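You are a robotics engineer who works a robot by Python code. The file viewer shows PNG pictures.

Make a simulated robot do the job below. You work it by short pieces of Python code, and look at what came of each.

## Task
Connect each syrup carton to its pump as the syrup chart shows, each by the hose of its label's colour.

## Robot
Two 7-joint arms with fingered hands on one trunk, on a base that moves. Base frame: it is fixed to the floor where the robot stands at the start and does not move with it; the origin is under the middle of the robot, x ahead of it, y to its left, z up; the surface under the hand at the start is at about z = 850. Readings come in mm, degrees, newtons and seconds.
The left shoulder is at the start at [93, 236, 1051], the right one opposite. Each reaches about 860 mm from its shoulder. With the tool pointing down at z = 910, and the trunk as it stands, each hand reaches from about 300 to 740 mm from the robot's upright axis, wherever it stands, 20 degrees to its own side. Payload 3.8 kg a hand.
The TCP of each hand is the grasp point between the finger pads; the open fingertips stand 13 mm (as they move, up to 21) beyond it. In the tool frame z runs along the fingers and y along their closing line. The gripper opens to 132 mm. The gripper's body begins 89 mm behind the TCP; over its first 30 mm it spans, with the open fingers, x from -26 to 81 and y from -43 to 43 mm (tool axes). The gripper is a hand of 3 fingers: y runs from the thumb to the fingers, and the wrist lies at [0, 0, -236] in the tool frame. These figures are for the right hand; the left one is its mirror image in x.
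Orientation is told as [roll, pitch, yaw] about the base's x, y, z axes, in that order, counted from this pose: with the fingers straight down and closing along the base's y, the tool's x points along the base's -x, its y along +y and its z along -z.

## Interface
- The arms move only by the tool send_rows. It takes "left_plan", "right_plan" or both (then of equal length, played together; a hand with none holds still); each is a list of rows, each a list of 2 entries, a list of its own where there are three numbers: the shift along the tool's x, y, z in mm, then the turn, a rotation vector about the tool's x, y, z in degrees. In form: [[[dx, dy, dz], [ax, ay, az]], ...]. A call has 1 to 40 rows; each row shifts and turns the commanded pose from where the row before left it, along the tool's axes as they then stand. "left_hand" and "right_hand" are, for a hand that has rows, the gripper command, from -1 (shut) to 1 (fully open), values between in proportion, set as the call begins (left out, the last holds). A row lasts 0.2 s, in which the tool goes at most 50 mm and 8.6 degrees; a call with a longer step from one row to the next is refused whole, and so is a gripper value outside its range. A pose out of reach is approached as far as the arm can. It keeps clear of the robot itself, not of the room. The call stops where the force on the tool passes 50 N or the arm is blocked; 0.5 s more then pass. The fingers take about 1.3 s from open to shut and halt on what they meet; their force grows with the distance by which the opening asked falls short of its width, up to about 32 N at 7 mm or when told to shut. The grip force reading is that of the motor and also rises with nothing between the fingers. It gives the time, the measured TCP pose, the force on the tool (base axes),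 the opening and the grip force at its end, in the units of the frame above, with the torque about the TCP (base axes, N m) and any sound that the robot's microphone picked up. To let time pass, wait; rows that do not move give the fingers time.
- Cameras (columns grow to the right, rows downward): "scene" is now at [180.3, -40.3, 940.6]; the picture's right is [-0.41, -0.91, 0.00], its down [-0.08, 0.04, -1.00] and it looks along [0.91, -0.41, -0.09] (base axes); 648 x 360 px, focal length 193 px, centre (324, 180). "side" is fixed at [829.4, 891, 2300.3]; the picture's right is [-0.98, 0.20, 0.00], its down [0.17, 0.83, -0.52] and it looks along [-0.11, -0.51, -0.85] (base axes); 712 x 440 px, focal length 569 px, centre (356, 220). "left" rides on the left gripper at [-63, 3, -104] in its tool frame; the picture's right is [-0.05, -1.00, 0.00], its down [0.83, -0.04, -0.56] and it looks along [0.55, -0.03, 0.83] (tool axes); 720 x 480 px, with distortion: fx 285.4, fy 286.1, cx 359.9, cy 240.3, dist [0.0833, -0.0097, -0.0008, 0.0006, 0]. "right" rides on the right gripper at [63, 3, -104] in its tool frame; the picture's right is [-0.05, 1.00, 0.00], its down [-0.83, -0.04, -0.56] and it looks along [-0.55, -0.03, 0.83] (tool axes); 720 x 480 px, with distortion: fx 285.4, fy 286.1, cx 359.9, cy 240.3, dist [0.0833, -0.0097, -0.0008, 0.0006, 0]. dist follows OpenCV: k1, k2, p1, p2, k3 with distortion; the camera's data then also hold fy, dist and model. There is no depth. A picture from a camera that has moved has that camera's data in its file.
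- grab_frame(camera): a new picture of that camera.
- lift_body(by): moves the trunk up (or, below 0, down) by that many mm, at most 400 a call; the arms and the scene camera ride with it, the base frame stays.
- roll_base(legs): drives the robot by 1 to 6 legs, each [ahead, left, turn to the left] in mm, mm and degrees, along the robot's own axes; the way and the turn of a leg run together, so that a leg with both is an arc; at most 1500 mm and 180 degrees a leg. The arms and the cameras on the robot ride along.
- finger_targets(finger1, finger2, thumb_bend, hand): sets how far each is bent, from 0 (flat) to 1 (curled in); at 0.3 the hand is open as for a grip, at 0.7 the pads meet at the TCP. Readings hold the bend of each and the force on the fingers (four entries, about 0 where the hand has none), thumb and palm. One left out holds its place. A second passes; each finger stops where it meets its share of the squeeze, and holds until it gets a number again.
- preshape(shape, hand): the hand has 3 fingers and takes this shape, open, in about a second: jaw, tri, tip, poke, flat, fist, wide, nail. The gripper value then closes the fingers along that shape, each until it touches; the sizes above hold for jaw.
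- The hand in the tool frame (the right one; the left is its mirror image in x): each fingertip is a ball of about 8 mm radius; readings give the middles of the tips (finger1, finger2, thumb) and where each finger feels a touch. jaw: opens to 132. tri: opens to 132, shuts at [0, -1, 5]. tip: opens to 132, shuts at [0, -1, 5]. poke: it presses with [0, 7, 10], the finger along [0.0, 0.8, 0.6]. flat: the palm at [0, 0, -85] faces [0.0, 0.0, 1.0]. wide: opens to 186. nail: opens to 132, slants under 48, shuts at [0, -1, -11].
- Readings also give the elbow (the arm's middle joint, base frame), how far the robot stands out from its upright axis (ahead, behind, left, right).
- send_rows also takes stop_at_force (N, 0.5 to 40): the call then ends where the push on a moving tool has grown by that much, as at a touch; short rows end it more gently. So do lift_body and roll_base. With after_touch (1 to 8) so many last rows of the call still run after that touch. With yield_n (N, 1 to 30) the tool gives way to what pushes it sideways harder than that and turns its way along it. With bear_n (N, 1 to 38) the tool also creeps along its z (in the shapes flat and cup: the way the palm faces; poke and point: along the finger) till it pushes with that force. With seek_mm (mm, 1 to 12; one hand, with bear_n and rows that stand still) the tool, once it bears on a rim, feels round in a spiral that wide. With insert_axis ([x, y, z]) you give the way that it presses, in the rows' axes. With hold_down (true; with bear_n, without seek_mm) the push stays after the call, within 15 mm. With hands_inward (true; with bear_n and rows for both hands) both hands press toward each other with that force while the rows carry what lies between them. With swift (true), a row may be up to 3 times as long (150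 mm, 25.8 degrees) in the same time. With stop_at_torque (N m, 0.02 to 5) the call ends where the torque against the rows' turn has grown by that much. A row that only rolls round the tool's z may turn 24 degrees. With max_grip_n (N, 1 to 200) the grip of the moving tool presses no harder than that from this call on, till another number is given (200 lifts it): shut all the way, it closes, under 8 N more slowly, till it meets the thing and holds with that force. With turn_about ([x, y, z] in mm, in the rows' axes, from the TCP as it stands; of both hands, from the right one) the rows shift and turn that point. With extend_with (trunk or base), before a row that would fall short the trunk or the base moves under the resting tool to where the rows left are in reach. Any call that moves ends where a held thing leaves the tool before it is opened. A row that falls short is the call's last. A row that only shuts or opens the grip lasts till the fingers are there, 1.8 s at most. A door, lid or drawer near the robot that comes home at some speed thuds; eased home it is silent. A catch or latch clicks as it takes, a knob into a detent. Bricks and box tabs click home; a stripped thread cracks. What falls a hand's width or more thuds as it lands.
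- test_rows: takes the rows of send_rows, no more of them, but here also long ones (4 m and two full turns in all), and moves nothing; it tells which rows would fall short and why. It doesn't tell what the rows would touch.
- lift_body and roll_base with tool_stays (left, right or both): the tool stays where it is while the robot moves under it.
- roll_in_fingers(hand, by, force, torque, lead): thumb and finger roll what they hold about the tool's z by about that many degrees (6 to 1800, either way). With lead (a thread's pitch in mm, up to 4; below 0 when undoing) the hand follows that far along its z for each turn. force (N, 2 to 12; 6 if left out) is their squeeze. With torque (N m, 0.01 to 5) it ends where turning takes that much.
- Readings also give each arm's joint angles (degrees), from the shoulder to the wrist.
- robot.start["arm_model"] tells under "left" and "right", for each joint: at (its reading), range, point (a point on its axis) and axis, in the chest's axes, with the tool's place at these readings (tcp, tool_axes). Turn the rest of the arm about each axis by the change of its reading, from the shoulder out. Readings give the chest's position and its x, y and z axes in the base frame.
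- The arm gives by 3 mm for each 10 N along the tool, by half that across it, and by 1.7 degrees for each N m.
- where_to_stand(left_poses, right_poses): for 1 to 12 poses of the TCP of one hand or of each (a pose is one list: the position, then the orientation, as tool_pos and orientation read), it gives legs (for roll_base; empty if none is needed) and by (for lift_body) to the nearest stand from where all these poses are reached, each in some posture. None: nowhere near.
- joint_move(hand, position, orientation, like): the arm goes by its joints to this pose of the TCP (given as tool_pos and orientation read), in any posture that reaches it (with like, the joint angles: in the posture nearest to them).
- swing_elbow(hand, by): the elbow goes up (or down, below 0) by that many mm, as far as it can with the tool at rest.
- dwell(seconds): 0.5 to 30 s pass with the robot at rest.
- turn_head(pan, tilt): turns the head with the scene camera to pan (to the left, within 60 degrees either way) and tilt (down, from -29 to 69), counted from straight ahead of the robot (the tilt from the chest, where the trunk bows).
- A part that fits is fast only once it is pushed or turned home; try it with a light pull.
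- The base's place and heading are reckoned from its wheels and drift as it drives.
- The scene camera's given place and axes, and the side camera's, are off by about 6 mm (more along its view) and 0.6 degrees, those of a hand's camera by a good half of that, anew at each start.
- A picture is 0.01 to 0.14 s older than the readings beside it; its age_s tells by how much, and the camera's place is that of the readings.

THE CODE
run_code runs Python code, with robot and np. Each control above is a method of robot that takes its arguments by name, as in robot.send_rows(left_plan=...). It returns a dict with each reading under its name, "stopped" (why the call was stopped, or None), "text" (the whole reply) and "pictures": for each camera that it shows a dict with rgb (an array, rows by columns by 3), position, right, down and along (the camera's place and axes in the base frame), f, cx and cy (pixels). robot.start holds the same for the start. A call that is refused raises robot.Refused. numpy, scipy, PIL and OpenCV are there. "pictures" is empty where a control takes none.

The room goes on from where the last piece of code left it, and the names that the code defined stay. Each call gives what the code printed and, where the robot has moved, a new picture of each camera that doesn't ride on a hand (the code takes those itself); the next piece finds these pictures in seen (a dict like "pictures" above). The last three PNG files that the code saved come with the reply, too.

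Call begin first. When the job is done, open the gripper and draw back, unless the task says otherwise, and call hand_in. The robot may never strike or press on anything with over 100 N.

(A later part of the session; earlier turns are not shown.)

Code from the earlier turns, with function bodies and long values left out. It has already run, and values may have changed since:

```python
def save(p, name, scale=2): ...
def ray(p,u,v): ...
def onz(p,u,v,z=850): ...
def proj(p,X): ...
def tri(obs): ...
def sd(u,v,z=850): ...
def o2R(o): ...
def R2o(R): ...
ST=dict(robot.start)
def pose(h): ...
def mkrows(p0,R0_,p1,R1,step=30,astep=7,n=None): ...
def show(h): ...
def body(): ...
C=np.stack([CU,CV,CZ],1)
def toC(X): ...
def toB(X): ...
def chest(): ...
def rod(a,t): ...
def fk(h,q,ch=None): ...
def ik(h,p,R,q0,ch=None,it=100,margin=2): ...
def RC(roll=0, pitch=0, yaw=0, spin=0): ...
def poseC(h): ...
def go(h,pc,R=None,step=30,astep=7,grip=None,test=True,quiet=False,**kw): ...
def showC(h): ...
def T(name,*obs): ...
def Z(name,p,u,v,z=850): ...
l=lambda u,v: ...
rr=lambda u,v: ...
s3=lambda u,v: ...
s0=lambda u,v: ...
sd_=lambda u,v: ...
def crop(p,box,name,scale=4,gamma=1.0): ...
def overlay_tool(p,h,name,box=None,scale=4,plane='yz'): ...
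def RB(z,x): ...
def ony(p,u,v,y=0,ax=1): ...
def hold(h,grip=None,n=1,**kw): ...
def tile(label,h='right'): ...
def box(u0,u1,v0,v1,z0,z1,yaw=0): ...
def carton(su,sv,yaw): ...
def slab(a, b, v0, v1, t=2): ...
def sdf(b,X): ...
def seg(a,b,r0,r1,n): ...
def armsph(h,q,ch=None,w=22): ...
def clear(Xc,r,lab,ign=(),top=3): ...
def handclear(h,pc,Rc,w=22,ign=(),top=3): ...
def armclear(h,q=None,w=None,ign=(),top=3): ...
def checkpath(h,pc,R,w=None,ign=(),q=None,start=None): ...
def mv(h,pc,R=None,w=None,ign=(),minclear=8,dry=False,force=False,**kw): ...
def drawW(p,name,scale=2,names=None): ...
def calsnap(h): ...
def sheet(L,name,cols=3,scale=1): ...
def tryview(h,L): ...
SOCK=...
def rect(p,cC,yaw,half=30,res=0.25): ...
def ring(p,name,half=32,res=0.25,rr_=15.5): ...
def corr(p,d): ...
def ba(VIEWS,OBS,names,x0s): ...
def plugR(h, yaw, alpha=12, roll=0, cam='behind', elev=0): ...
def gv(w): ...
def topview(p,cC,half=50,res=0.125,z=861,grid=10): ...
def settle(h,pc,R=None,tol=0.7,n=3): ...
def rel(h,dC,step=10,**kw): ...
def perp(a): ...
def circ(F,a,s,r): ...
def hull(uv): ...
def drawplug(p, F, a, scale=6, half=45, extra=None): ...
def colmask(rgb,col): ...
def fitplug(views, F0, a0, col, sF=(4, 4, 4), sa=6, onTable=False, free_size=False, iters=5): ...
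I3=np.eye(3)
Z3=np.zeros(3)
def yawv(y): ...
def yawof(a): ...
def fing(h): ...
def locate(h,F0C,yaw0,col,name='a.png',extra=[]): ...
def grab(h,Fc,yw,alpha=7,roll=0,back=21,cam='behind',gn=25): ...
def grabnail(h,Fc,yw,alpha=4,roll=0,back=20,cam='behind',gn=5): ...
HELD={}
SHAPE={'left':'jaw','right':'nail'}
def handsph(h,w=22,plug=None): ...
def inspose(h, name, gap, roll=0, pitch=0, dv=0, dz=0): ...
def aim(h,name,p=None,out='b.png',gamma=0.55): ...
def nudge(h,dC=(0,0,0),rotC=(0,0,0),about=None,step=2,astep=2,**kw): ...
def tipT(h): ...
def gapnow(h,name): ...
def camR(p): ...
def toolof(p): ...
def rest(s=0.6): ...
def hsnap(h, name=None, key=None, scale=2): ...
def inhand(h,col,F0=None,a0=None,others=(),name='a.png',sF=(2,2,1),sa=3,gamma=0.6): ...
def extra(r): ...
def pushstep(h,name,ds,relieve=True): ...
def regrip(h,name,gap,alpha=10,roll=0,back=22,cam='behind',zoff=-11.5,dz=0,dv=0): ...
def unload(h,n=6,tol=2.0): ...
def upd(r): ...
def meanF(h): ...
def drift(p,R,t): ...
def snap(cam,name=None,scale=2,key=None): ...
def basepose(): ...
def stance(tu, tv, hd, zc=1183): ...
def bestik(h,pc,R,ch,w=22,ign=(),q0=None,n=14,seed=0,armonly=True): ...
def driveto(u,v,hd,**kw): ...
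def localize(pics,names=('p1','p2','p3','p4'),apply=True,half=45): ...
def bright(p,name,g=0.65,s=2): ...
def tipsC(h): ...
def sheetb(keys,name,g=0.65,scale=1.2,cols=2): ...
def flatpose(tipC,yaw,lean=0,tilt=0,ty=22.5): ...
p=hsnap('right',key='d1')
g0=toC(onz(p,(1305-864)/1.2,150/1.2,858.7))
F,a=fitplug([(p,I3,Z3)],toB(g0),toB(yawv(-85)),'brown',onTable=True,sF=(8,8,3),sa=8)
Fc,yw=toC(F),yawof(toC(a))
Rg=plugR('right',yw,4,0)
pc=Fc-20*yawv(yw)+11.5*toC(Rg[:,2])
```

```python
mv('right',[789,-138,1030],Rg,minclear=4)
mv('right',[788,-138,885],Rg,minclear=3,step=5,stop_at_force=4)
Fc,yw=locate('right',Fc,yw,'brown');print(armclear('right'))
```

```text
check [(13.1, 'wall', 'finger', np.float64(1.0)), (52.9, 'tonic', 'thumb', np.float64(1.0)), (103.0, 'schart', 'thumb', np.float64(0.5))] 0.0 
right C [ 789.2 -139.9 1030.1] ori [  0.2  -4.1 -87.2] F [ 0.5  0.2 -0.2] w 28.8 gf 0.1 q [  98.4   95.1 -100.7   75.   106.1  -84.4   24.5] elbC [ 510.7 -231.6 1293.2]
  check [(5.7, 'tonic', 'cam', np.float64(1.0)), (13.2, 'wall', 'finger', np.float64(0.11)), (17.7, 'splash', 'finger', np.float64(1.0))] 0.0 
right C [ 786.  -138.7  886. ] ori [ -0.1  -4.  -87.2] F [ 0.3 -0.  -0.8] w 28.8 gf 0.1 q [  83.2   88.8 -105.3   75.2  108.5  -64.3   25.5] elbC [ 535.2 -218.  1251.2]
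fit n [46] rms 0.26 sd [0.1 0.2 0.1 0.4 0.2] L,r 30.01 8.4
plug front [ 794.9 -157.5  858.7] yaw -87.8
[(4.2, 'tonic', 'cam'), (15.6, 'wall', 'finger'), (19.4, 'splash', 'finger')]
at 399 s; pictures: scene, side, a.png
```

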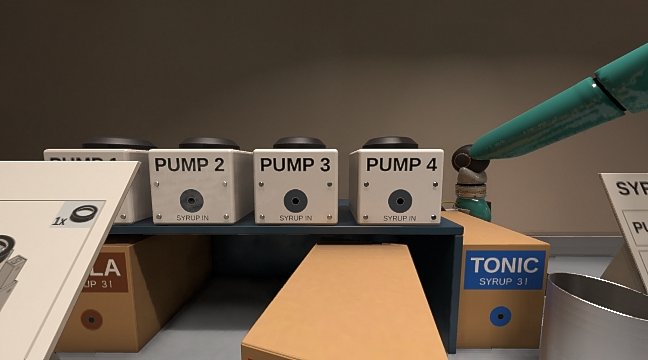

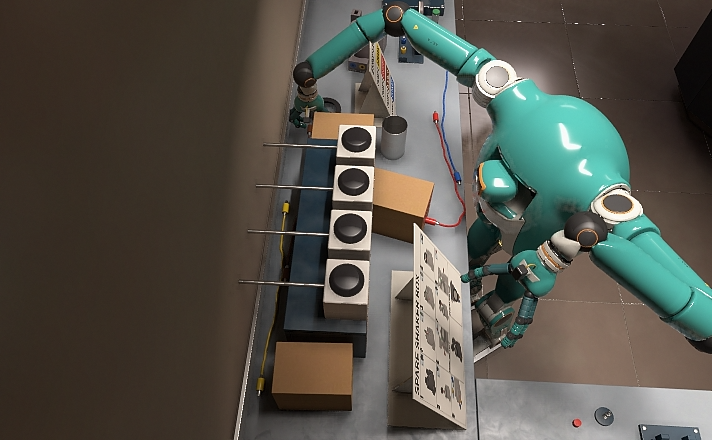

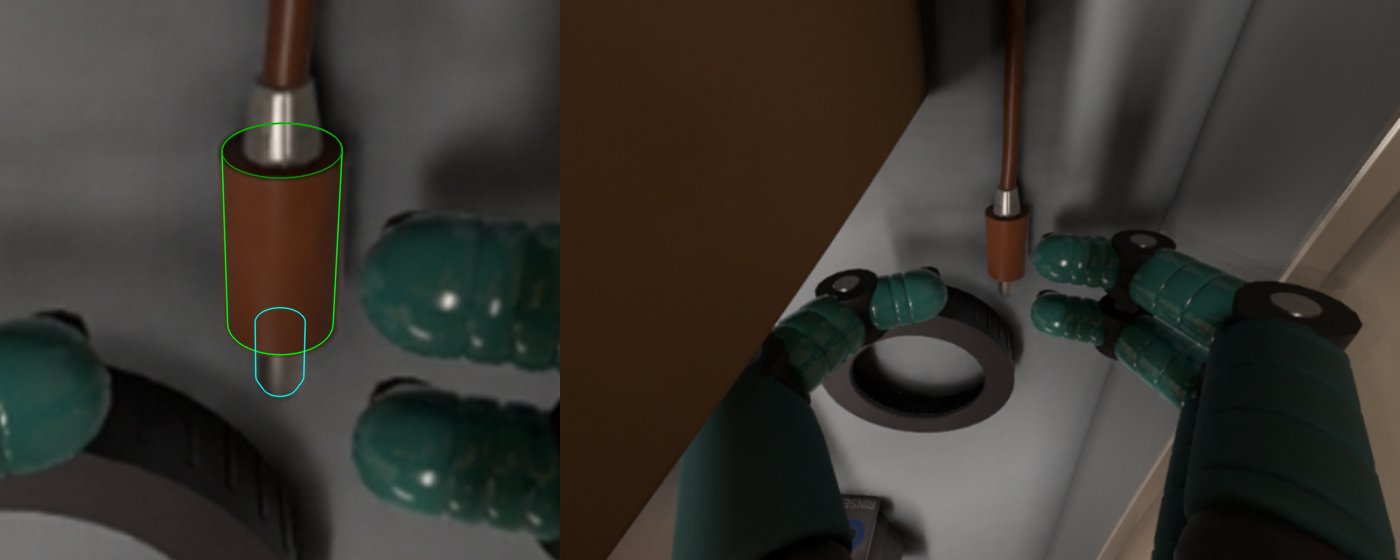

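```python
def grabnail(h,Fc,yw,alpha=4,roll=0,back=20,cam='behind',gn=5,side=0):
    Rp=plugR(h,yw,alpha,roll,cam);zc=toC(Rp[:,2])
    tgt=Fc-back*yawv(yw)+11.5*zc+side*yawv(yw+90);tgt[2]=872
    go(h,tgt,Rp,test=False,step=6,stop_at_force=6,quiet=True);rest(0.5)
    tgt[2]=858;go(h,tgt,Rp,test=False,step=3,stop_at_force=6,quiet=True);rest(0.5);showC(h)
    p=poseC(h)[0];tgt[2]=850.5;go(h,tgt*0.6+np.r_[p[:2],850.5]*0.4,Rp,test=False,step=2,stop_at_force=5,quiet=True)
    hold(h,None,6,bear_n=3);showC(h);fing(h)
    hold(h,-1,8,max_grip_n=gn,bear_n=3);showC(h);fing(h)
def fing(h): print('  tips',ST[h+'_fingertips'],'ff',ST[h+'_finger forces'],'touch',ST.get(h+'_touch'),'w',ST[h+'_grip_width'],'gf',ST[h+'_finger_force'],'M',np.round(toC(ST[h+'_moment']),2).tolist())
def liftheld(h,col,dz=25,gn=28,a0=None):
    nudge(h,[0,0,dz],step=6,stop_at_force=8);fing(h)
    for g in(12,20,gn): hold(h,-1,2,max_grip_n=g)
    fing(h)
    sg=a0 if a0 is not None else (-1 if h=='right' else 1)
    return inhand(h,col,[sg*20,-2,-11.5],[sg,-0.03,0.05],sF=(3,3,0.7),sa=3)
grabnail('right',Fc,yw,side=-2.5)
ps=liftheld('right','brown')
```

```text
right C [ 790.5 -139.6  859.4] ori [ -0.1  -3.9 -87.7] F [ 0.  -0.5 -0.8] w 28.8 gf 0.0 q [  79.7   85.8 -104.9   71.8  109.6  -61.5   24.7] elbC [ 542.9 -209.3 1235.8]
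right C [ 791.3 -137.7  847.7] ori [ -0.1  -4.  -87.6] F [-0.7 -0.1  4.3] w 28.7 gf 0.1 q [  78.2   84.8 -104.8   71.2  109.8  -60.1   24.9] elbC [ 543.2 -207.5 1228.9]
  tips [[12.2, 21.7, -11.4], [-11.9, 21.7, -10.3], [0.1, -22.8, -11.5]] ff [2.9, 0.0, 0.0, 0.0, 0.3, 0.1] touch [[15.7, 17.0, -3.9], None, None] w 28.7 gf 0.1 M [0.05, -0.03, -0.01]
right C [ 791.2 -137.6  847.2] ori [ -0.2  -4.  -87.7] F [ 0.6 -0.5  4.6] w 13.5 gf 4.8 q [  78.1   84.7 -104.8   71.1  109.8  -60.1   24.9] elbC [ 543.2 -207.5 1228.9]
  tips [[11.9, 14.8, -12.5], [-12.7, 13.4, -11.2], [0.6, -16.6, -12.2]] ff [5.0, 2.1, 0.0, 0.0, 5.1, 0.0] touch [[12.9, 9.6, -7.4], [-10.6, 7.5, -11.2], [0.9, -10.0, -10.0]] w 13.5 gf 4.8 M [0.03, -0.02, -0.02]
right C [ 790.7 -136.7  871.4] ori [ -0.3  -4.  -87.6] F [ 0.2 -0.7 -0.6] w 13.2 gf 3.7 q [  80.5   87.  -103.7   73.1  108.6  -63.3   25.6] elbC [ 540.2 -212.9 1237.2]
  tips [[12.2, 14.5, -10.4], [-11.5, 13.3, -9.9], [0.6, -16.6, -12.2]] ff [1.5, 1.9, 0.0, 0.0, 3.5, 0.1] touch [[8.5, 8.6, -10.7], [-11.2, 6.4, -10.8], [-1.1, -10.1, -11.0]] w 13.2 gf 3.7 M [0.01, 0.0, 0.01]
  tips [[11.8, 12.5, -12.2], [-11.1, 11.9, -10.9], [-0.2, -15.7, -11.3]] ff [7.6, 9.2, 0.0, 0.1, 17.3, 0.0] touch [[8.0, 8.7, -12.2], [-11.8, 6.4, -10.6], [-0.8, -9.7, -11.8]] w 11.0 gf 19.1 M [-0.01, -0.03, 0.01]
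fit n [24] rms 0.57 sd [0.8 0.1 0.8 0.5 2.3] L,r 30.0 8.46
in hand F [-20.728  -3.926 -12.219] a [-0.991 -0.124  0.055]
at 411 s; pictures: scene, side, a.png
```

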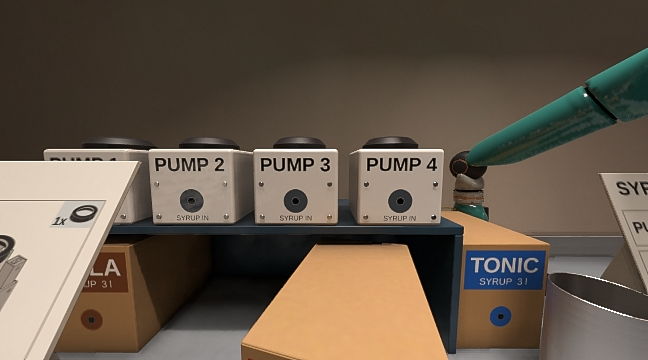

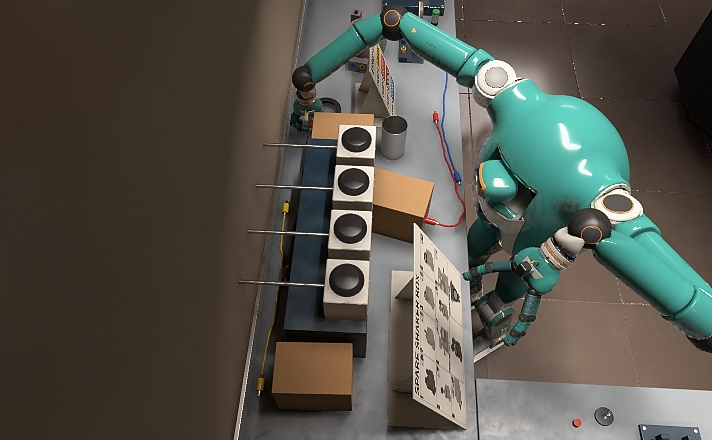

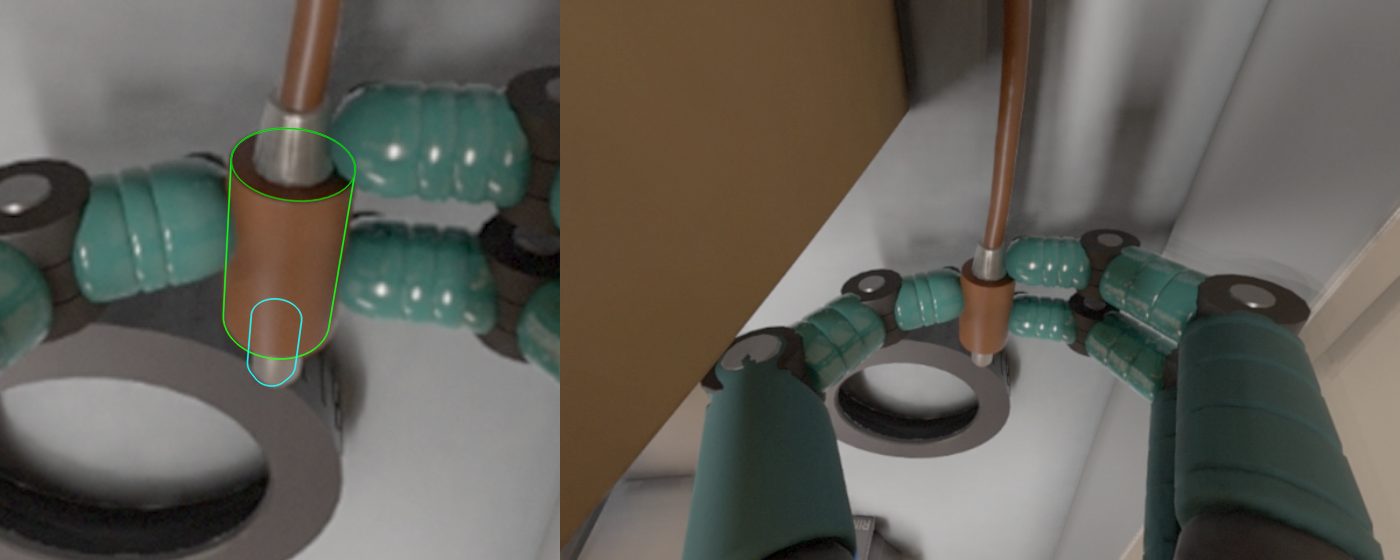

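```python
Rk=pose('right')[1]
mv('right',[791,-150,930],Rk,minclear=3,step=8,stop_at_force=6)
mv('right',[788,-215,1010],Rk,minclear=3,step=10,stop_at_force=6)
mv('right',[775,-270,1150],plugR('right',-70,15),step=15,astep=4,stop_at_force=6);fing('right')
rest();hsnap('right','r.png',scale=1.3)
```

```text
check [(9.3, 'tonic', 'cam', np.float64(0.25)), (16.4, 'wall', 'finger', np.float64(1.0)), (21.9, 'splash', 'finger', np.float64(0.25))] 0.3 
right C [ 790.6 -152.   928.5] ori [ -0.3  -4.  -87.7] F [0.3 0.2 0.1] w 10.9 gf 19.5 q [  84.8   91.9 -100.9   74.1  107.7  -70.9   23.7] elbC [ 523.9 -228.3 1261.8]
  check [(17.2, 'wall', 'finger', np.float64(0.17)), (32.6, 'tonic', 'cam', np.float64(0.17)), (54.5, 'splash', 'finger', np.float64(0.17))] 0.0 
right C [ 790.6 -212.7 1009.8] ori [ -0.3  -3.9 -87.7] F [ 0.5  0.2 -0.9] w 10.6 gf 19.5 q [ 89.1  98.8 -96.3  68.7 106.9 -82.6  14.1] elbC [ 498.1 -250.1 1279.4]
  check [(18.4, 'wall', 'finger', np.float64(0.1)), (108.3, 'schart', 'thumb', np.float64(0.4)), (114.6, 'schartback', 'thumb', np.float64(0.1))] 0.0 
right C [ 774.3 -270.  1152.7] ori [  0.1 -15.3 -70.4] F [ 0.7 -0.2 -0.6] w 10.5 gf 19.8 q [ 100.7  105.   -85.2   69.6   88.  -102.3   -6.2] elbC [ 468.6 -269.3 1304. ]
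  tips [[11.8, 12.5, -12.2], [-11.1, 11.9, -10.9], [-0.2, -15.7, -11.3]] ff [7.5, 9.8, 0.0, 0.1, 17.4, 0.0] touch [[7.2, 9.2, -12.1], [-11.1, 6.5, -10.6], [-0.3, -10.5, -11.6]] w 10.5 gf 19.8 M [0.0, 0.0, -0.02]
at 426 s; pictures: scene, side, r.png
```

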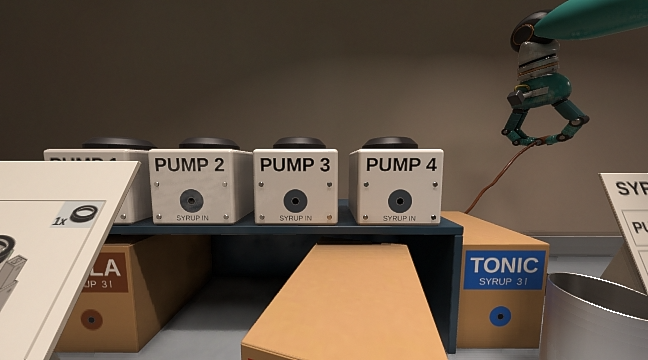

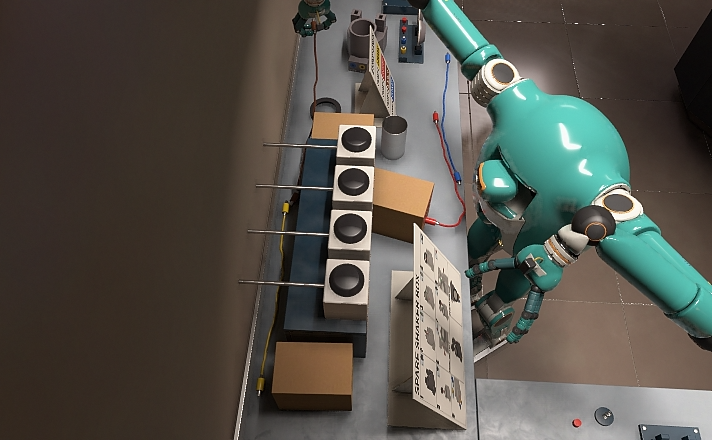

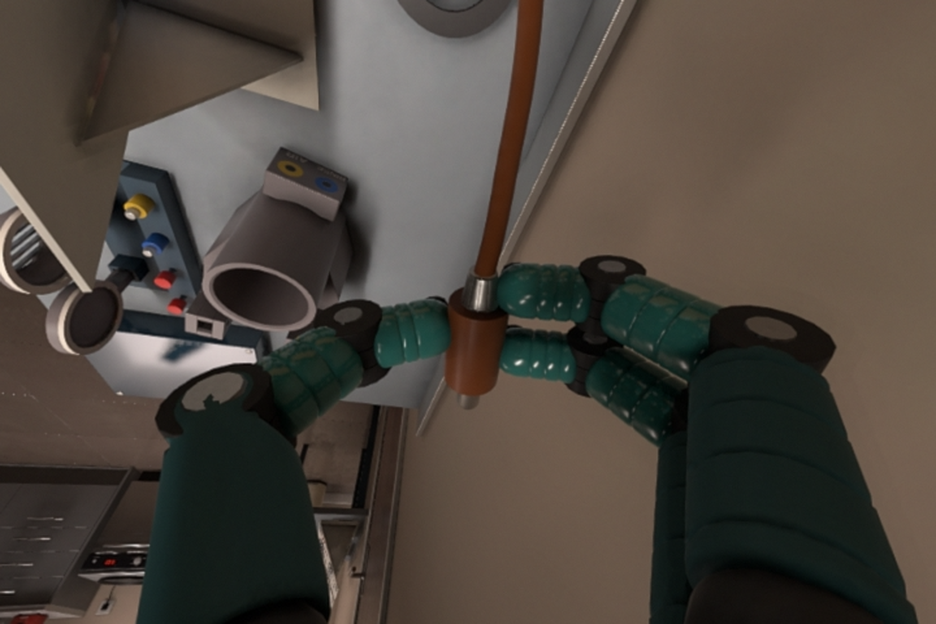

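```python
mv('right',[780,-220,1290],plugR('right',-45,40),step=15,astep=4,stop_at_force=6)
mv('right',[790,-140,1400],plugR('right',-20,60),step=12,astep=3,stop_at_force=6);fing('right')
upd(robot.turn_head(pan=-45,tilt=-10));rest()
```

```text
check [(39.7, 'wall', 'finger', np.float64(0.11)), (141.4, 'schart', 'thumb', np.float64(0.11)), (210.0, 'stuffR2', 'thumb', np.float64(0.11))] 0.0 
right C [ 781.3 -217.7 1290.5] ori [  0.  -39.9 -45.2] F [ 0.6 -0.2 -0.6] w 10.1 gf 19.3 q [ 110.3  103.9  -73.4   87.5   65.9 -110.4  -20.8] elbC [ 468.3 -261.7 1322.8]
  check [(58.7, 'wall', 'finger', np.float64(0.12)), (201.3, 'schart', 'upper', np.float64(0.12)), (243.0, 'cup', 'upper', np.float64(0.12))] 0.0 
right C [ 788.6 -139.4 1399.6] ori [ -0.3 -60.4 -19.5] F [ 0.  -0.5 -1.3] w 10.0 gf 19.6 q [ 115.2  103.5  -65.    98.5   59.  -100.8  -35.7] elbC [ 462.3 -263.  1326.1]
  tips [[12.0, 11.6, -11.7], [-11.1, 11.9, -10.9], [-0.2, -15.7, -11.3]] ff [8.8, 9.8, 0.0, 0.1, 17.8, 0.0] touch [[7.6, 8.9, -10.9], [-10.7, 7.2, -10.7], [-1.0, -9.8, -11.9]] w 10.0 gf 19.6 M [0.01, -0.02, 0.0]
at 441 s; pictures: scene, side
```

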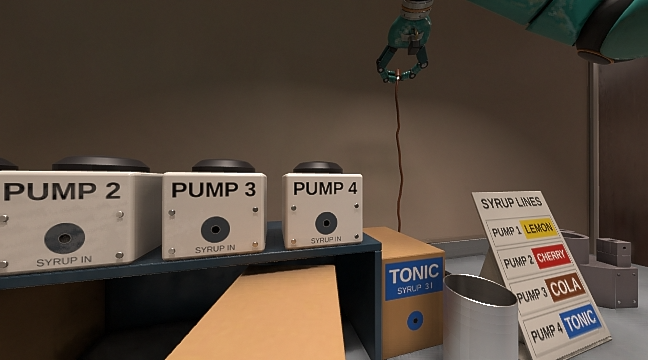

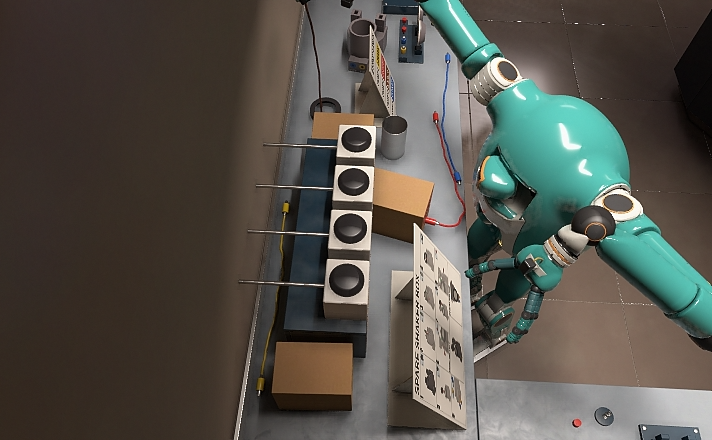

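```python
mv('right',[800,-100,1520],plugR('right',-10,75),step=10,astep=3,stop_at_force=6)
mv('right',[790,-70,1625],plugR('right',0,85),step=10,astep=3,stop_at_force=6);fing('right');rest(2)
```

```text
check [(70.0, 'wall', 'finger', np.float64(1.0)), (210.1, 'schart', 'upper', np.float64(0.12)), (245.7, 'cherry', 'upper', np.float64(0.12))] 0.0 
right C [ 801.1 -100.9 1519.1] ori [  0.6 -74.6 -10.4] F [-0.5 -0.5 -0.4] w 10.0 gf 20.1 q [125.5  96.  -64.3  89.6  52.2 -92.6 -47.4] elbC [ 478.1 -233.7 1353.2]
  check [(71.1, 'wall', 'finger', np.float64(0.14)), (223.6, 'schart', 'upper', np.float64(0.14)), (248.6, 'cherry', 'upper', np.float64(0.14))] 0.0 
right C [ 787.   -70.8 1626.6] ori [ -1.  -85.3   0.6] F [ 0.7  1.  -0.1] w 9.9 gf 19.4 q [136.3  88.8 -63.5  78.   51.6 -84.5 -58.9] elbC [ 481.  -204.  1385.2]
  tips [[12.0, 11.6, -11.7], [-11.1, 11.9, -10.9], [-0.1, -15.3, -11.3]] ff [8.9, 10.5, 0.1, 0.0, 18.4, 0.0] touch [[6.6, 8.9, -10.9], [-11.0, 6.8, -11.3], [-0.6, -8.7, -11.6]] w 9.9 gf 19.4 M [0.02, -0.01, -0.02]
at 455 s; pictures: scene, side
```

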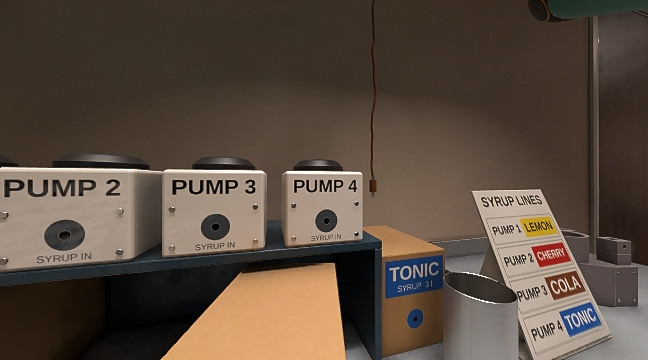

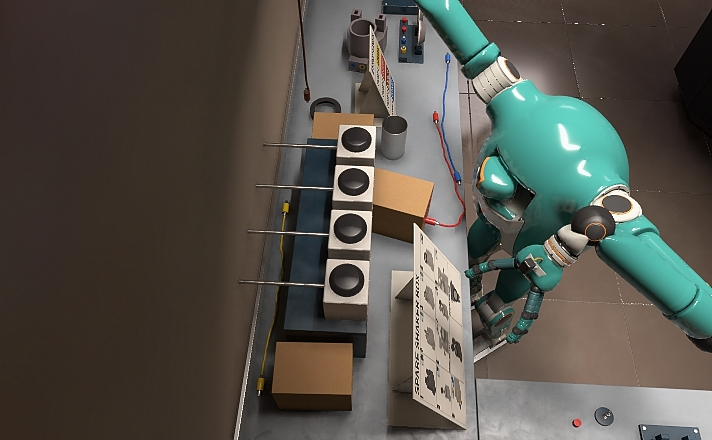

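```python
driveto(15,157,basepose()[2],stop_at_force=15);showC('right')
mv('right',[560,-30,1615],plugR('right',0,85),step=8,stop_at_force=6)
mv('right',[470,10,1540],plugR('right',0,80),step=8,stop_at_force=6)
upd(robot.turn_head(pan=-35,tilt=10));rest(2)
p=snap('scene','a.png');localize([p])
```

```text
legs [[-103.1, 60.8, 0.0]]
[ 12.8 158.5  30.2]
right C [ 667.3  -71.9 1627. ] ori [ -1.3 -85.2   0.6] F [-0.1 -0.5 -0.5] w 9.9 gf 19.4 q [136.4  88.7 -63.6  77.8  51.5 -84.4 -59.1] elbC [ 360.5 -199.1 1388.8]
  check [(222.8, 'wall', 'finger', np.float64(0.14)), (316.7, 'cherry', 'upper', np.float64(0.14)), (318.2, 'schart', 'upper', np.float64(0.14))] 0.0 
right C [ 557.4  -32.3 1619.9] ori [ -1.  -85.1   0.7] F [ 0.  -0.4 -0.8] w 9.9 gf 20.3 q [ 141.1   88.4  -58.8   95.5   53.2 -102.9  -50. ] elbC [ 349.8 -201.7 1398.1]
  check [(317.9, 'cherry', 'upper', np.float64(0.12)), (328.2, 'wall', 'finger', np.float64(0.12)), (330.1, 'counter', 'upper', np.float64(0.12))] 0.3 
right C [ 468.    10.9 1542. ] ori [  0.4 -79.8  -0.3] F [ 1.   0.2 -0.4] w 9.8 gf 20.3 q [ 154.8   89.8  -71.   115.7   69.1 -115.8  -28.9] elbC [ 323.3 -214.7 1408.4]
localize [('scene', 'p2', np.float64(15.5)), ('scene', 'p3', np.float64(15.3)), ('scene', 'p4', np.float64(15.3))] corr [-0.56, -0.12, -0.03] sd [1.36, 0.6, 0.7] res [-0.1 -0.4 -0.  -0.3  0.1 -0.2]
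base [ 12.2 158.6  30.2]
at 475 s; pictures: scene, side, a.png
```

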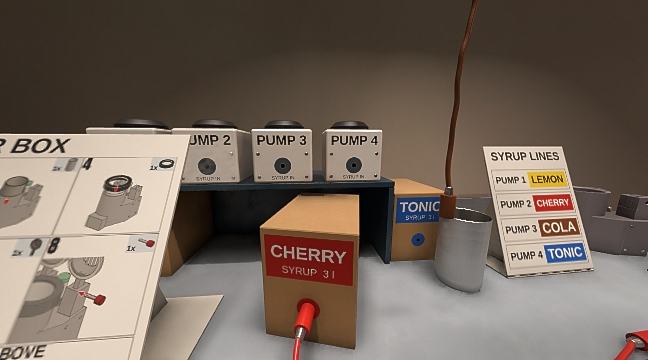

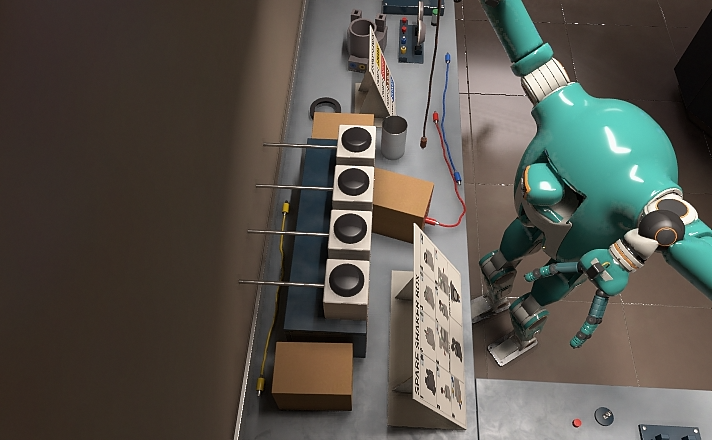

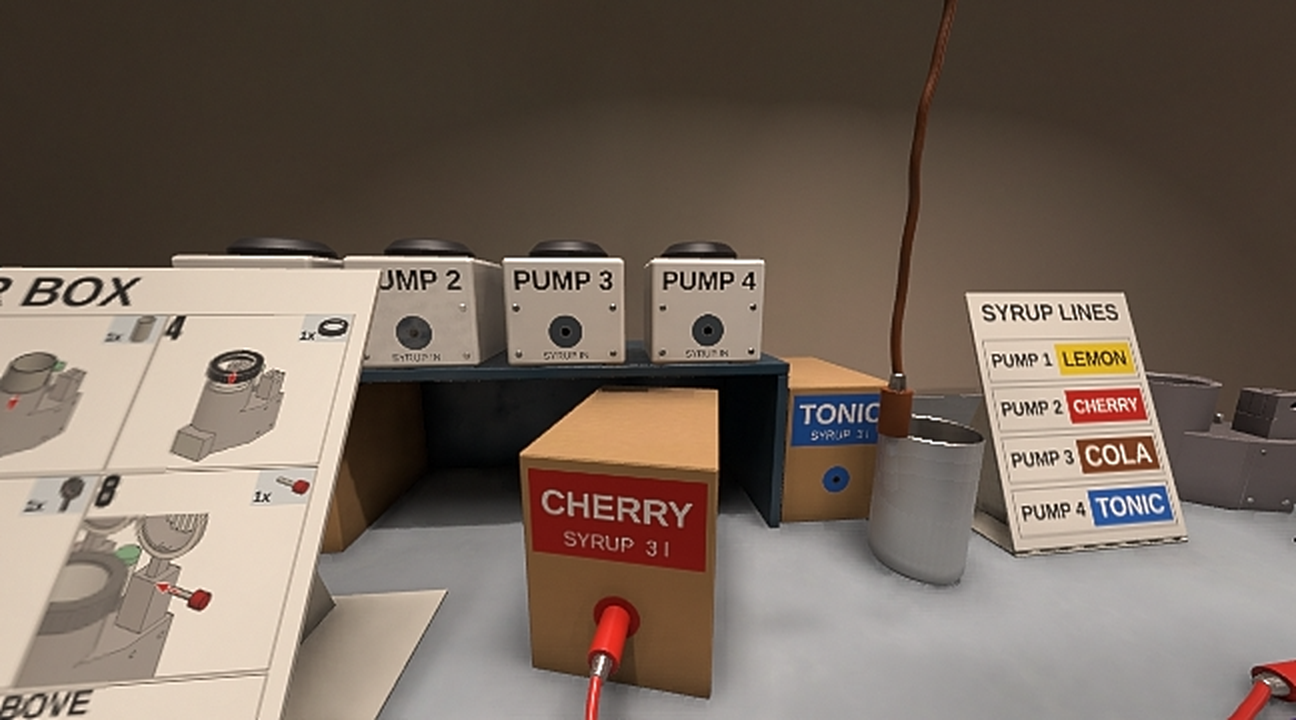

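```python
mv('right',[485,-10,1470],plugR('right',15,62),step=10,astep=3,stop_at_force=6)
mv('right',[490,0,1375],plugR('right',25,50),step=8,astep=3,stop_at_force=6)
mv('right',[495,80,1300],plugR('right',25,35),step=8,astep=3,stop_at_force=6)
rest();snap('scene','a.png');fing('right')
```

```text
check [(321.8, 'cherry', 'upper', np.float64(1.0)), (326.5, 'schart', 'upper', np.float64(1.0)), (333.3, 'counter', 'upper', np.float64(1.0))] 0.0 
right C [ 487.    -9.3 1468.5] ori [ -0.3 -62.   15.5] F [ 0.7 -0.2 -1.1] w 9.8 gf 19.6 q [ 148.8  102.   -68.3  113.    89.6 -107.3  -39.9] elbC [ 320.5 -261.9 1358.4]
  check [(255.7, 'dome4', 'finger', np.float64(1.0)), (260.8, 'pump4', 'finger', np.float64(1.0)), (310.8, 'stuffR', 'upper', np.float64(1.0))] 0.0 
right C [ 490.5   -0.3 1377.4] ori [  0.2 -50.1  24.8] F [ 0.1  0.2 -1. ] w 9.8 gf 19.4 q [140.7 111.2 -70.6 119.2 101.9 -98.7 -45.5] elbC [ 305.9 -289.4 1322.4]
  check [(176.3, 'dome4', 'thumb', np.float64(1.0)), (183.6, 'pump4', 'thumb', np.float64(1.0)), (219.3, 'dome3', 'finger', np.float64(1.0))] 0.0 
right C [ 494.4   77.5 1298. ] ori [ -0.1 -34.8  25.1] F [-0.2  0.8 -0.6] w 9.8 gf 19.2 q [132.6  98.7 -77.2 119.8 104.8 -95.6 -34.3] elbC [ 344.9 -242.8 1354.1]
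  tips [[12.0, 11.6, -11.7], [-11.1, 11.9, -10.9], [-0.1, -15.3, -11.3]] ff [9.6, 10.9, 0.0, 0.1, 18.2, 0.1] touch [[7.0, 8.5, -9.9], [-10.3, 7.1, -11.0], [-0.6, -8.5, -11.3]] w 9.8 gf 19.9 M [-0.02, 0.01, 0.0]
at 489 s; pictures: scene, side, a.png
```

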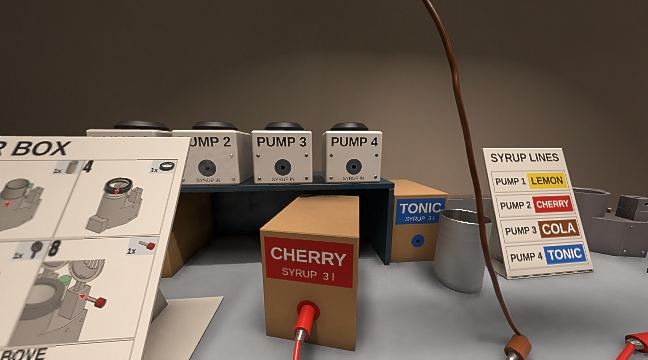

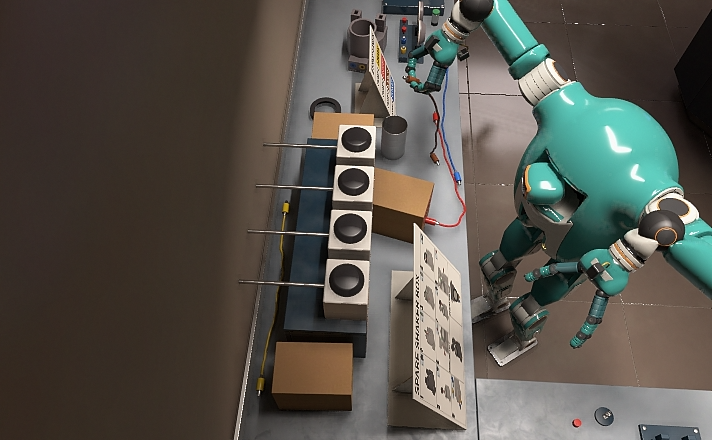

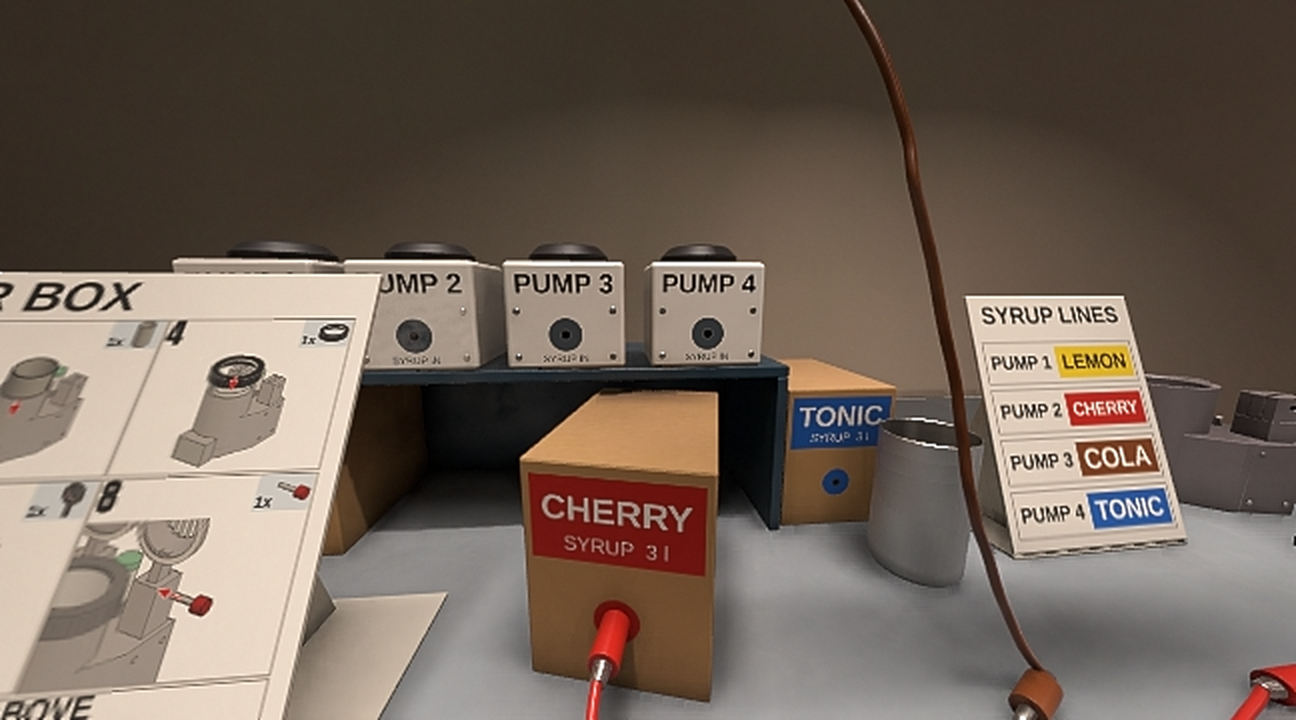

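```python
mv('right',[505,170,1190],plugR('right',15,18),step=10,astep=3,stop_at_force=6)
pc,R=inspose('right','p3',50,pitch=3)
mv('right',pc+[0,-10,45],R,step=10,astep=3,stop_at_force=6)
mv('right',pc,R,step=8,stop_at_force=6)
ps=inhand('right','brown',others=('scene',),sF=(2,2,1),sa=3);fing('right')
aim('right','p3',ps[0])
```

```text
check [(84.5, 'dome4', 'thumb', np.float64(1.0)), (86.0, 'pump4', 'thumb', np.float64(1.0)), (90.7, 'pump3', 'finger', np.float64(1.0))] 0.0 
right C [ 506.3  171.2 1189.6] ori [  0.  -18.1  15. ] F [-0.2  0.4 -0.5] w 9.4 gf 19.4 q [128.4  79.2 -91.  112.3 106.6 -88.8 -17. ] elbC [ 399.  -144.1 1376. ]
  check [(52.2, 'pump3', 'finger', np.float64(1.0)), (52.9, 'board', 'finger', np.float64(1.0)), (57.1, 'pump4', 'thumb', np.float64(0.62))] 0.0 
right C [ 506.6  248.4 1094. ] ori [-0.6 -6.   7.5] F [ 0.  -0.4  0. ] w 9.4 gf 20.1 q [117.8  61.8 -94.3  99.  109.8 -83.3  -9.6] elbC [ 438.3  -49.8 1347.5]
  check [(34.7, 'board', 'finger', np.float64(1.0)), (47.2, 'cherry', 'finger', np.float64(1.0)), (52.2, 'pump3', 'finger', np.float64(1.0))] 0.0 
right C [ 505.2  254.8 1050.9] ori [-0.6 -6.1  7.2] F [-0.3  0.1 -0.1] w 9.4 gf 19.6 q [114.2  59.7 -96.6 100.3 106.4 -78.2  -6.9] elbC [ 450.1  -39.5 1334. ]
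fit n [24, 30] rms 0.85 sd [0.3 0.2 0.6 0.9 2. ] L,r 30.0 8.61
in hand F [-22.276  -4.26  -12.418] a [-0.982 -0.186 -0.017]
  tips [[12.7, 10.3, -11.5], [-11.1, 11.9, -10.9], [-0.1, -15.3, -11.3]] ff [8.9, 10.8, 0.0, 0.1, 18.1, 0.0] touch [[8.5, 8.4, -11.9], [-10.9, 6.5, -11.1], [-1.4, -8.9, -12.0]] w 9.4 gf 18.9 M [-0.0, -0.02, 0.01]
ring X [ 576.4  253.9 1064.6] r 15.48 inl 1.00; socket-tip: along 35.3 left 1.3 up -2.0; plug yaw err -3.7 pitch 7.0
at 504 s; pictures: scene, side, a.png, b.png
```

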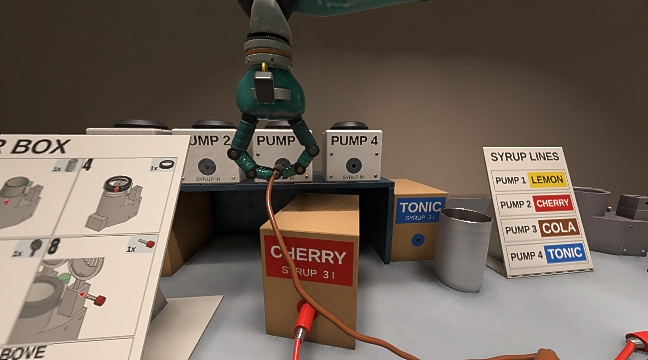

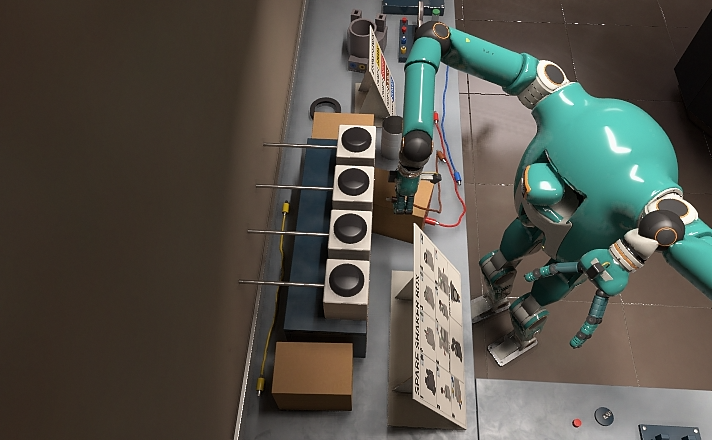

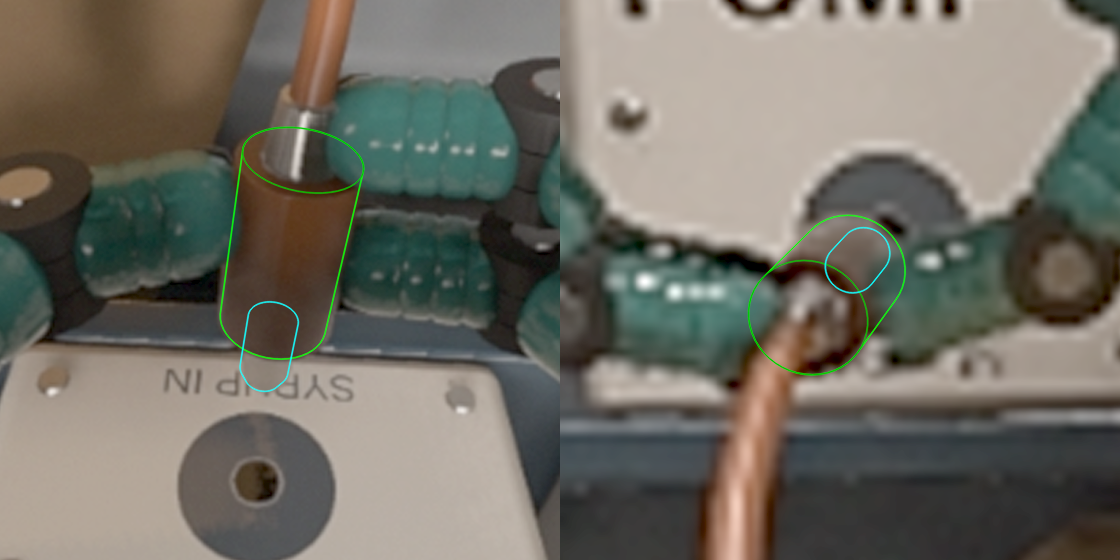

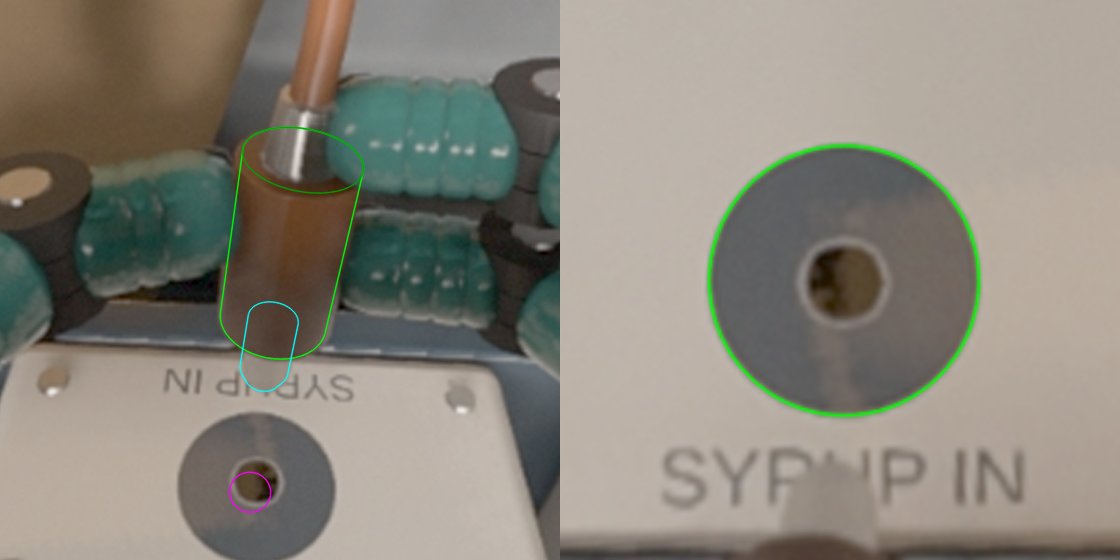

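```python
def seth(h,F,a): a=np.array(a,float);HELD[h]=(np.array(F,float),a/np.linalg.norm(a))
def lineup(h,name,gap,pitch=1.5,roll=0,minclear=2,n=2,out='b.png',ign=()):
    pc,R=inspose(h,name,gap,roll=roll,pitch=pitch);mv(h,pc,R,step=5,astep=2,minclear=minclear,stop_at_force=6,quiet=True,ign=ign)
    d=yawv(SOCK[name][1]);lft=np.cross([0,0,1],d)
    for i in range(n+1):
        rest();p=hsnap(h);e=aim(h,name,p,out=out)
        if i==n or max(abs(e[1]),abs(e[2]))<0.7:break
        nudge(h,lft*e[1]+np.array([0,0,e[2]]),quiet=True)
    return p
def pushstep(h,name,ds,relieve=True,k=0.15):
    d=yawv(SOCK[name][1]);f=toC(ST[h+'_mean force']) if ST.get('mf_t')==ST['time_s'] else meanF(h);lat=f-d*(f@d)
    lat=lat*(np.linalg.norm(lat)>1.0)
    r=nudge(h,d*ds+(np.clip(lat*k,-1,1) if relieve else 0),quiet=True);snd=r.get('heard')
    r=upd(robot.dwell(seconds=0.5));snd=snd or r.get('heard');ST['mf_t']=ST['time_s']
    f=toC(ST[h+'_mean force']);t,R=poseC(h);F,a=HELD[h];e=np.array(SOCK[name][0])-(R@F+t);lft=np.cross([0,0,1],d)
    print(f"  gap {e@d:.1f} l {e@lft:.1f} u {e[2]:.1f} | F {f@d:.1f} l {f@lft:.1f} u {f[2]:.1f} | w {ST[h+'_grip_width']} M {np.round(toC(ST[h+'_moment']),2).tolist()}")
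    return f@d,e@d,snd
def feed(h,name,n=22,fmax=17,ds=1.5,fmiss=4):
    for i in range(n):
        f,g,snd=pushstep(h,name,ds)
        if snd and 'snap' in str(snd): print('SNAP');return 'snap'
        if g>11.5 and f<-fmiss: print('rim');return 'rim'
        if f<-fmax: print('limit');return 'limit'
seth('right',[-22.3,-4.2,-12.0],[-0.985,-0.17,0.01])
for g in(7,3,0): a_,b_=inspose('right','p3',g,pitch=2);print(g,handclear('right',a_,C.T@b_,10))
lineup('right','p3',20,pitch=2)
res=feed('right','p3');fing('right');aim('right','p3',hsnap('right'),out='c.png')
```

```text
7 [(10.3, 'pump3', 'thumb'), (17.5, 'dome3', 'palm'), (22.6, 'pump4', 'thumb')]
3 [(6.3, 'pump3', 'thumb'), (13.6, 'dome3', 'palm'), (20.1, 'pump4', 'thumb')]
0 [(3.4, 'pump3', 'thumb'), (10.7, 'dome3', 'palm'), (18.6, 'pump4', 'thumb')]
ring X [ 576.4  254.1 1064.3] r 15.52 inl 0.88; socket-tip: along 4.7 left 0.4 up 1.3; plug yaw err -0.3 pitch 2.3
ring X [ 576.4  253.  1063.2] r 15.62 inl 0.81; socket-tip: along 5.2 left -0.5 up -1.2; plug yaw err -0.4 pitch 2.5
ring X [ 576.4  253.1 1063.1] r 15.65 inl 0.85; socket-tip: along 5.1 left -0.5 up -1.1; plug yaw err -0.3 pitch 2.3
  gap 17.5 l 0.8 u 1.0 | F -0.3 l 0.2 u -0.5 | w 9.4 M [-0.01, -0.01, 0.05]
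  gap 16.9 l 0.5 u 0.6 | F -0.2 l 0.3 u -0.2 | w 9.4 M [-0.02, -0.01, -0.04]
  gap 16.0 l 2.6 u 0.0 | F -0.1 l 0.0 u -0.4 | w 9.4 M [-0.03, -0.02, 0.02]
  gap 14.1 l 1.6 u 0.1 | F -0.5 l 0.2 u -0.4 | w 9.4 M [0.03, -0.0, -0.01]
  gap 11.9 l 1.9 u 0.5 | F -1.0 l 0.7 u -0.1 | w 9.4 M [0.02, -0.04, 0.04]
  gap 11.2 l 1.3 u 0.5 | F -2.6 l 0.3 u -0.6 | w 9.1 M [-0.01, -0.07, 0.01]
  gap 11.0 l 0.5 u 0.3 | F -4.7 l -0.6 u -0.5 | w 9.1 M [0.01, -0.06, 0.02]
  gap 6.7 l 1.4 u 1.1 | F -3.8 l -1.5 u 1.4 | w 9.1 M [0.05, -0.1, -0.04]
  gap 6.5 l 1.6 u 0.8 | F -6.9 l -0.1 u 0.3 | w 9.1 M [-0.01, -0.12, 0.01]
  gap 7.3 l 2.2 u 0.1 | F -8.7 l -1.1 u -0.3 | w 9.1 M [0.03, -0.12, -0.04]
  gap 6.3 l 1.1 u -0.9 | F -9.7 l -1.1 u -1.3 | w 9.1 M [0.04, -0.07, -0.03]
  gap 6.1 l 1.3 u -0.7 | F -10.2 l -0.6 u -0.7 | w 9.1 M [-0.03, -0.13, 0.01]
  gap 5.5 l 0.3 u 0.8 | F -14.1 l -1.9 u 1.2 | w 9.1 M [0.06, -0.14, -0.04]
  gap 5.3 l 0.4 u 0.5 | F -16.5 l -0.7 u 0.0 | w 9.1 M [0.03, -0.18, 0.02]
HEARD: snap
  gap 1.7 l 1.6 u 0.1 | F -10.2 l 0.3 u -0.7 | w 9.0 M [-0.0, -0.02, 0.01]
SNAP
  tips [[11.5, 10.8, -11.5], [-11.1, 11.9, -10.9], [0.4, -13.9, -12.4]] ff [18.4, 15.1, 0.1, 0.1, 25.1, 0.0] touch [[8.7, 7.6, -9.3], [-10.8, 6.6, -11.1], [-0.9, -8.8, -12.0]] w 9.0 gf 28.2 M [-0.0, -0.02, 0.01]
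ring X [ 576.4  254.  1064. ] r 15.68 inl 0.65; socket-tip: along -12.5 left 0.7 up -1.4; plug yaw err -0.2 pitch 2.2
at 523 s; pictures: scene, side, b.png, c.png
```

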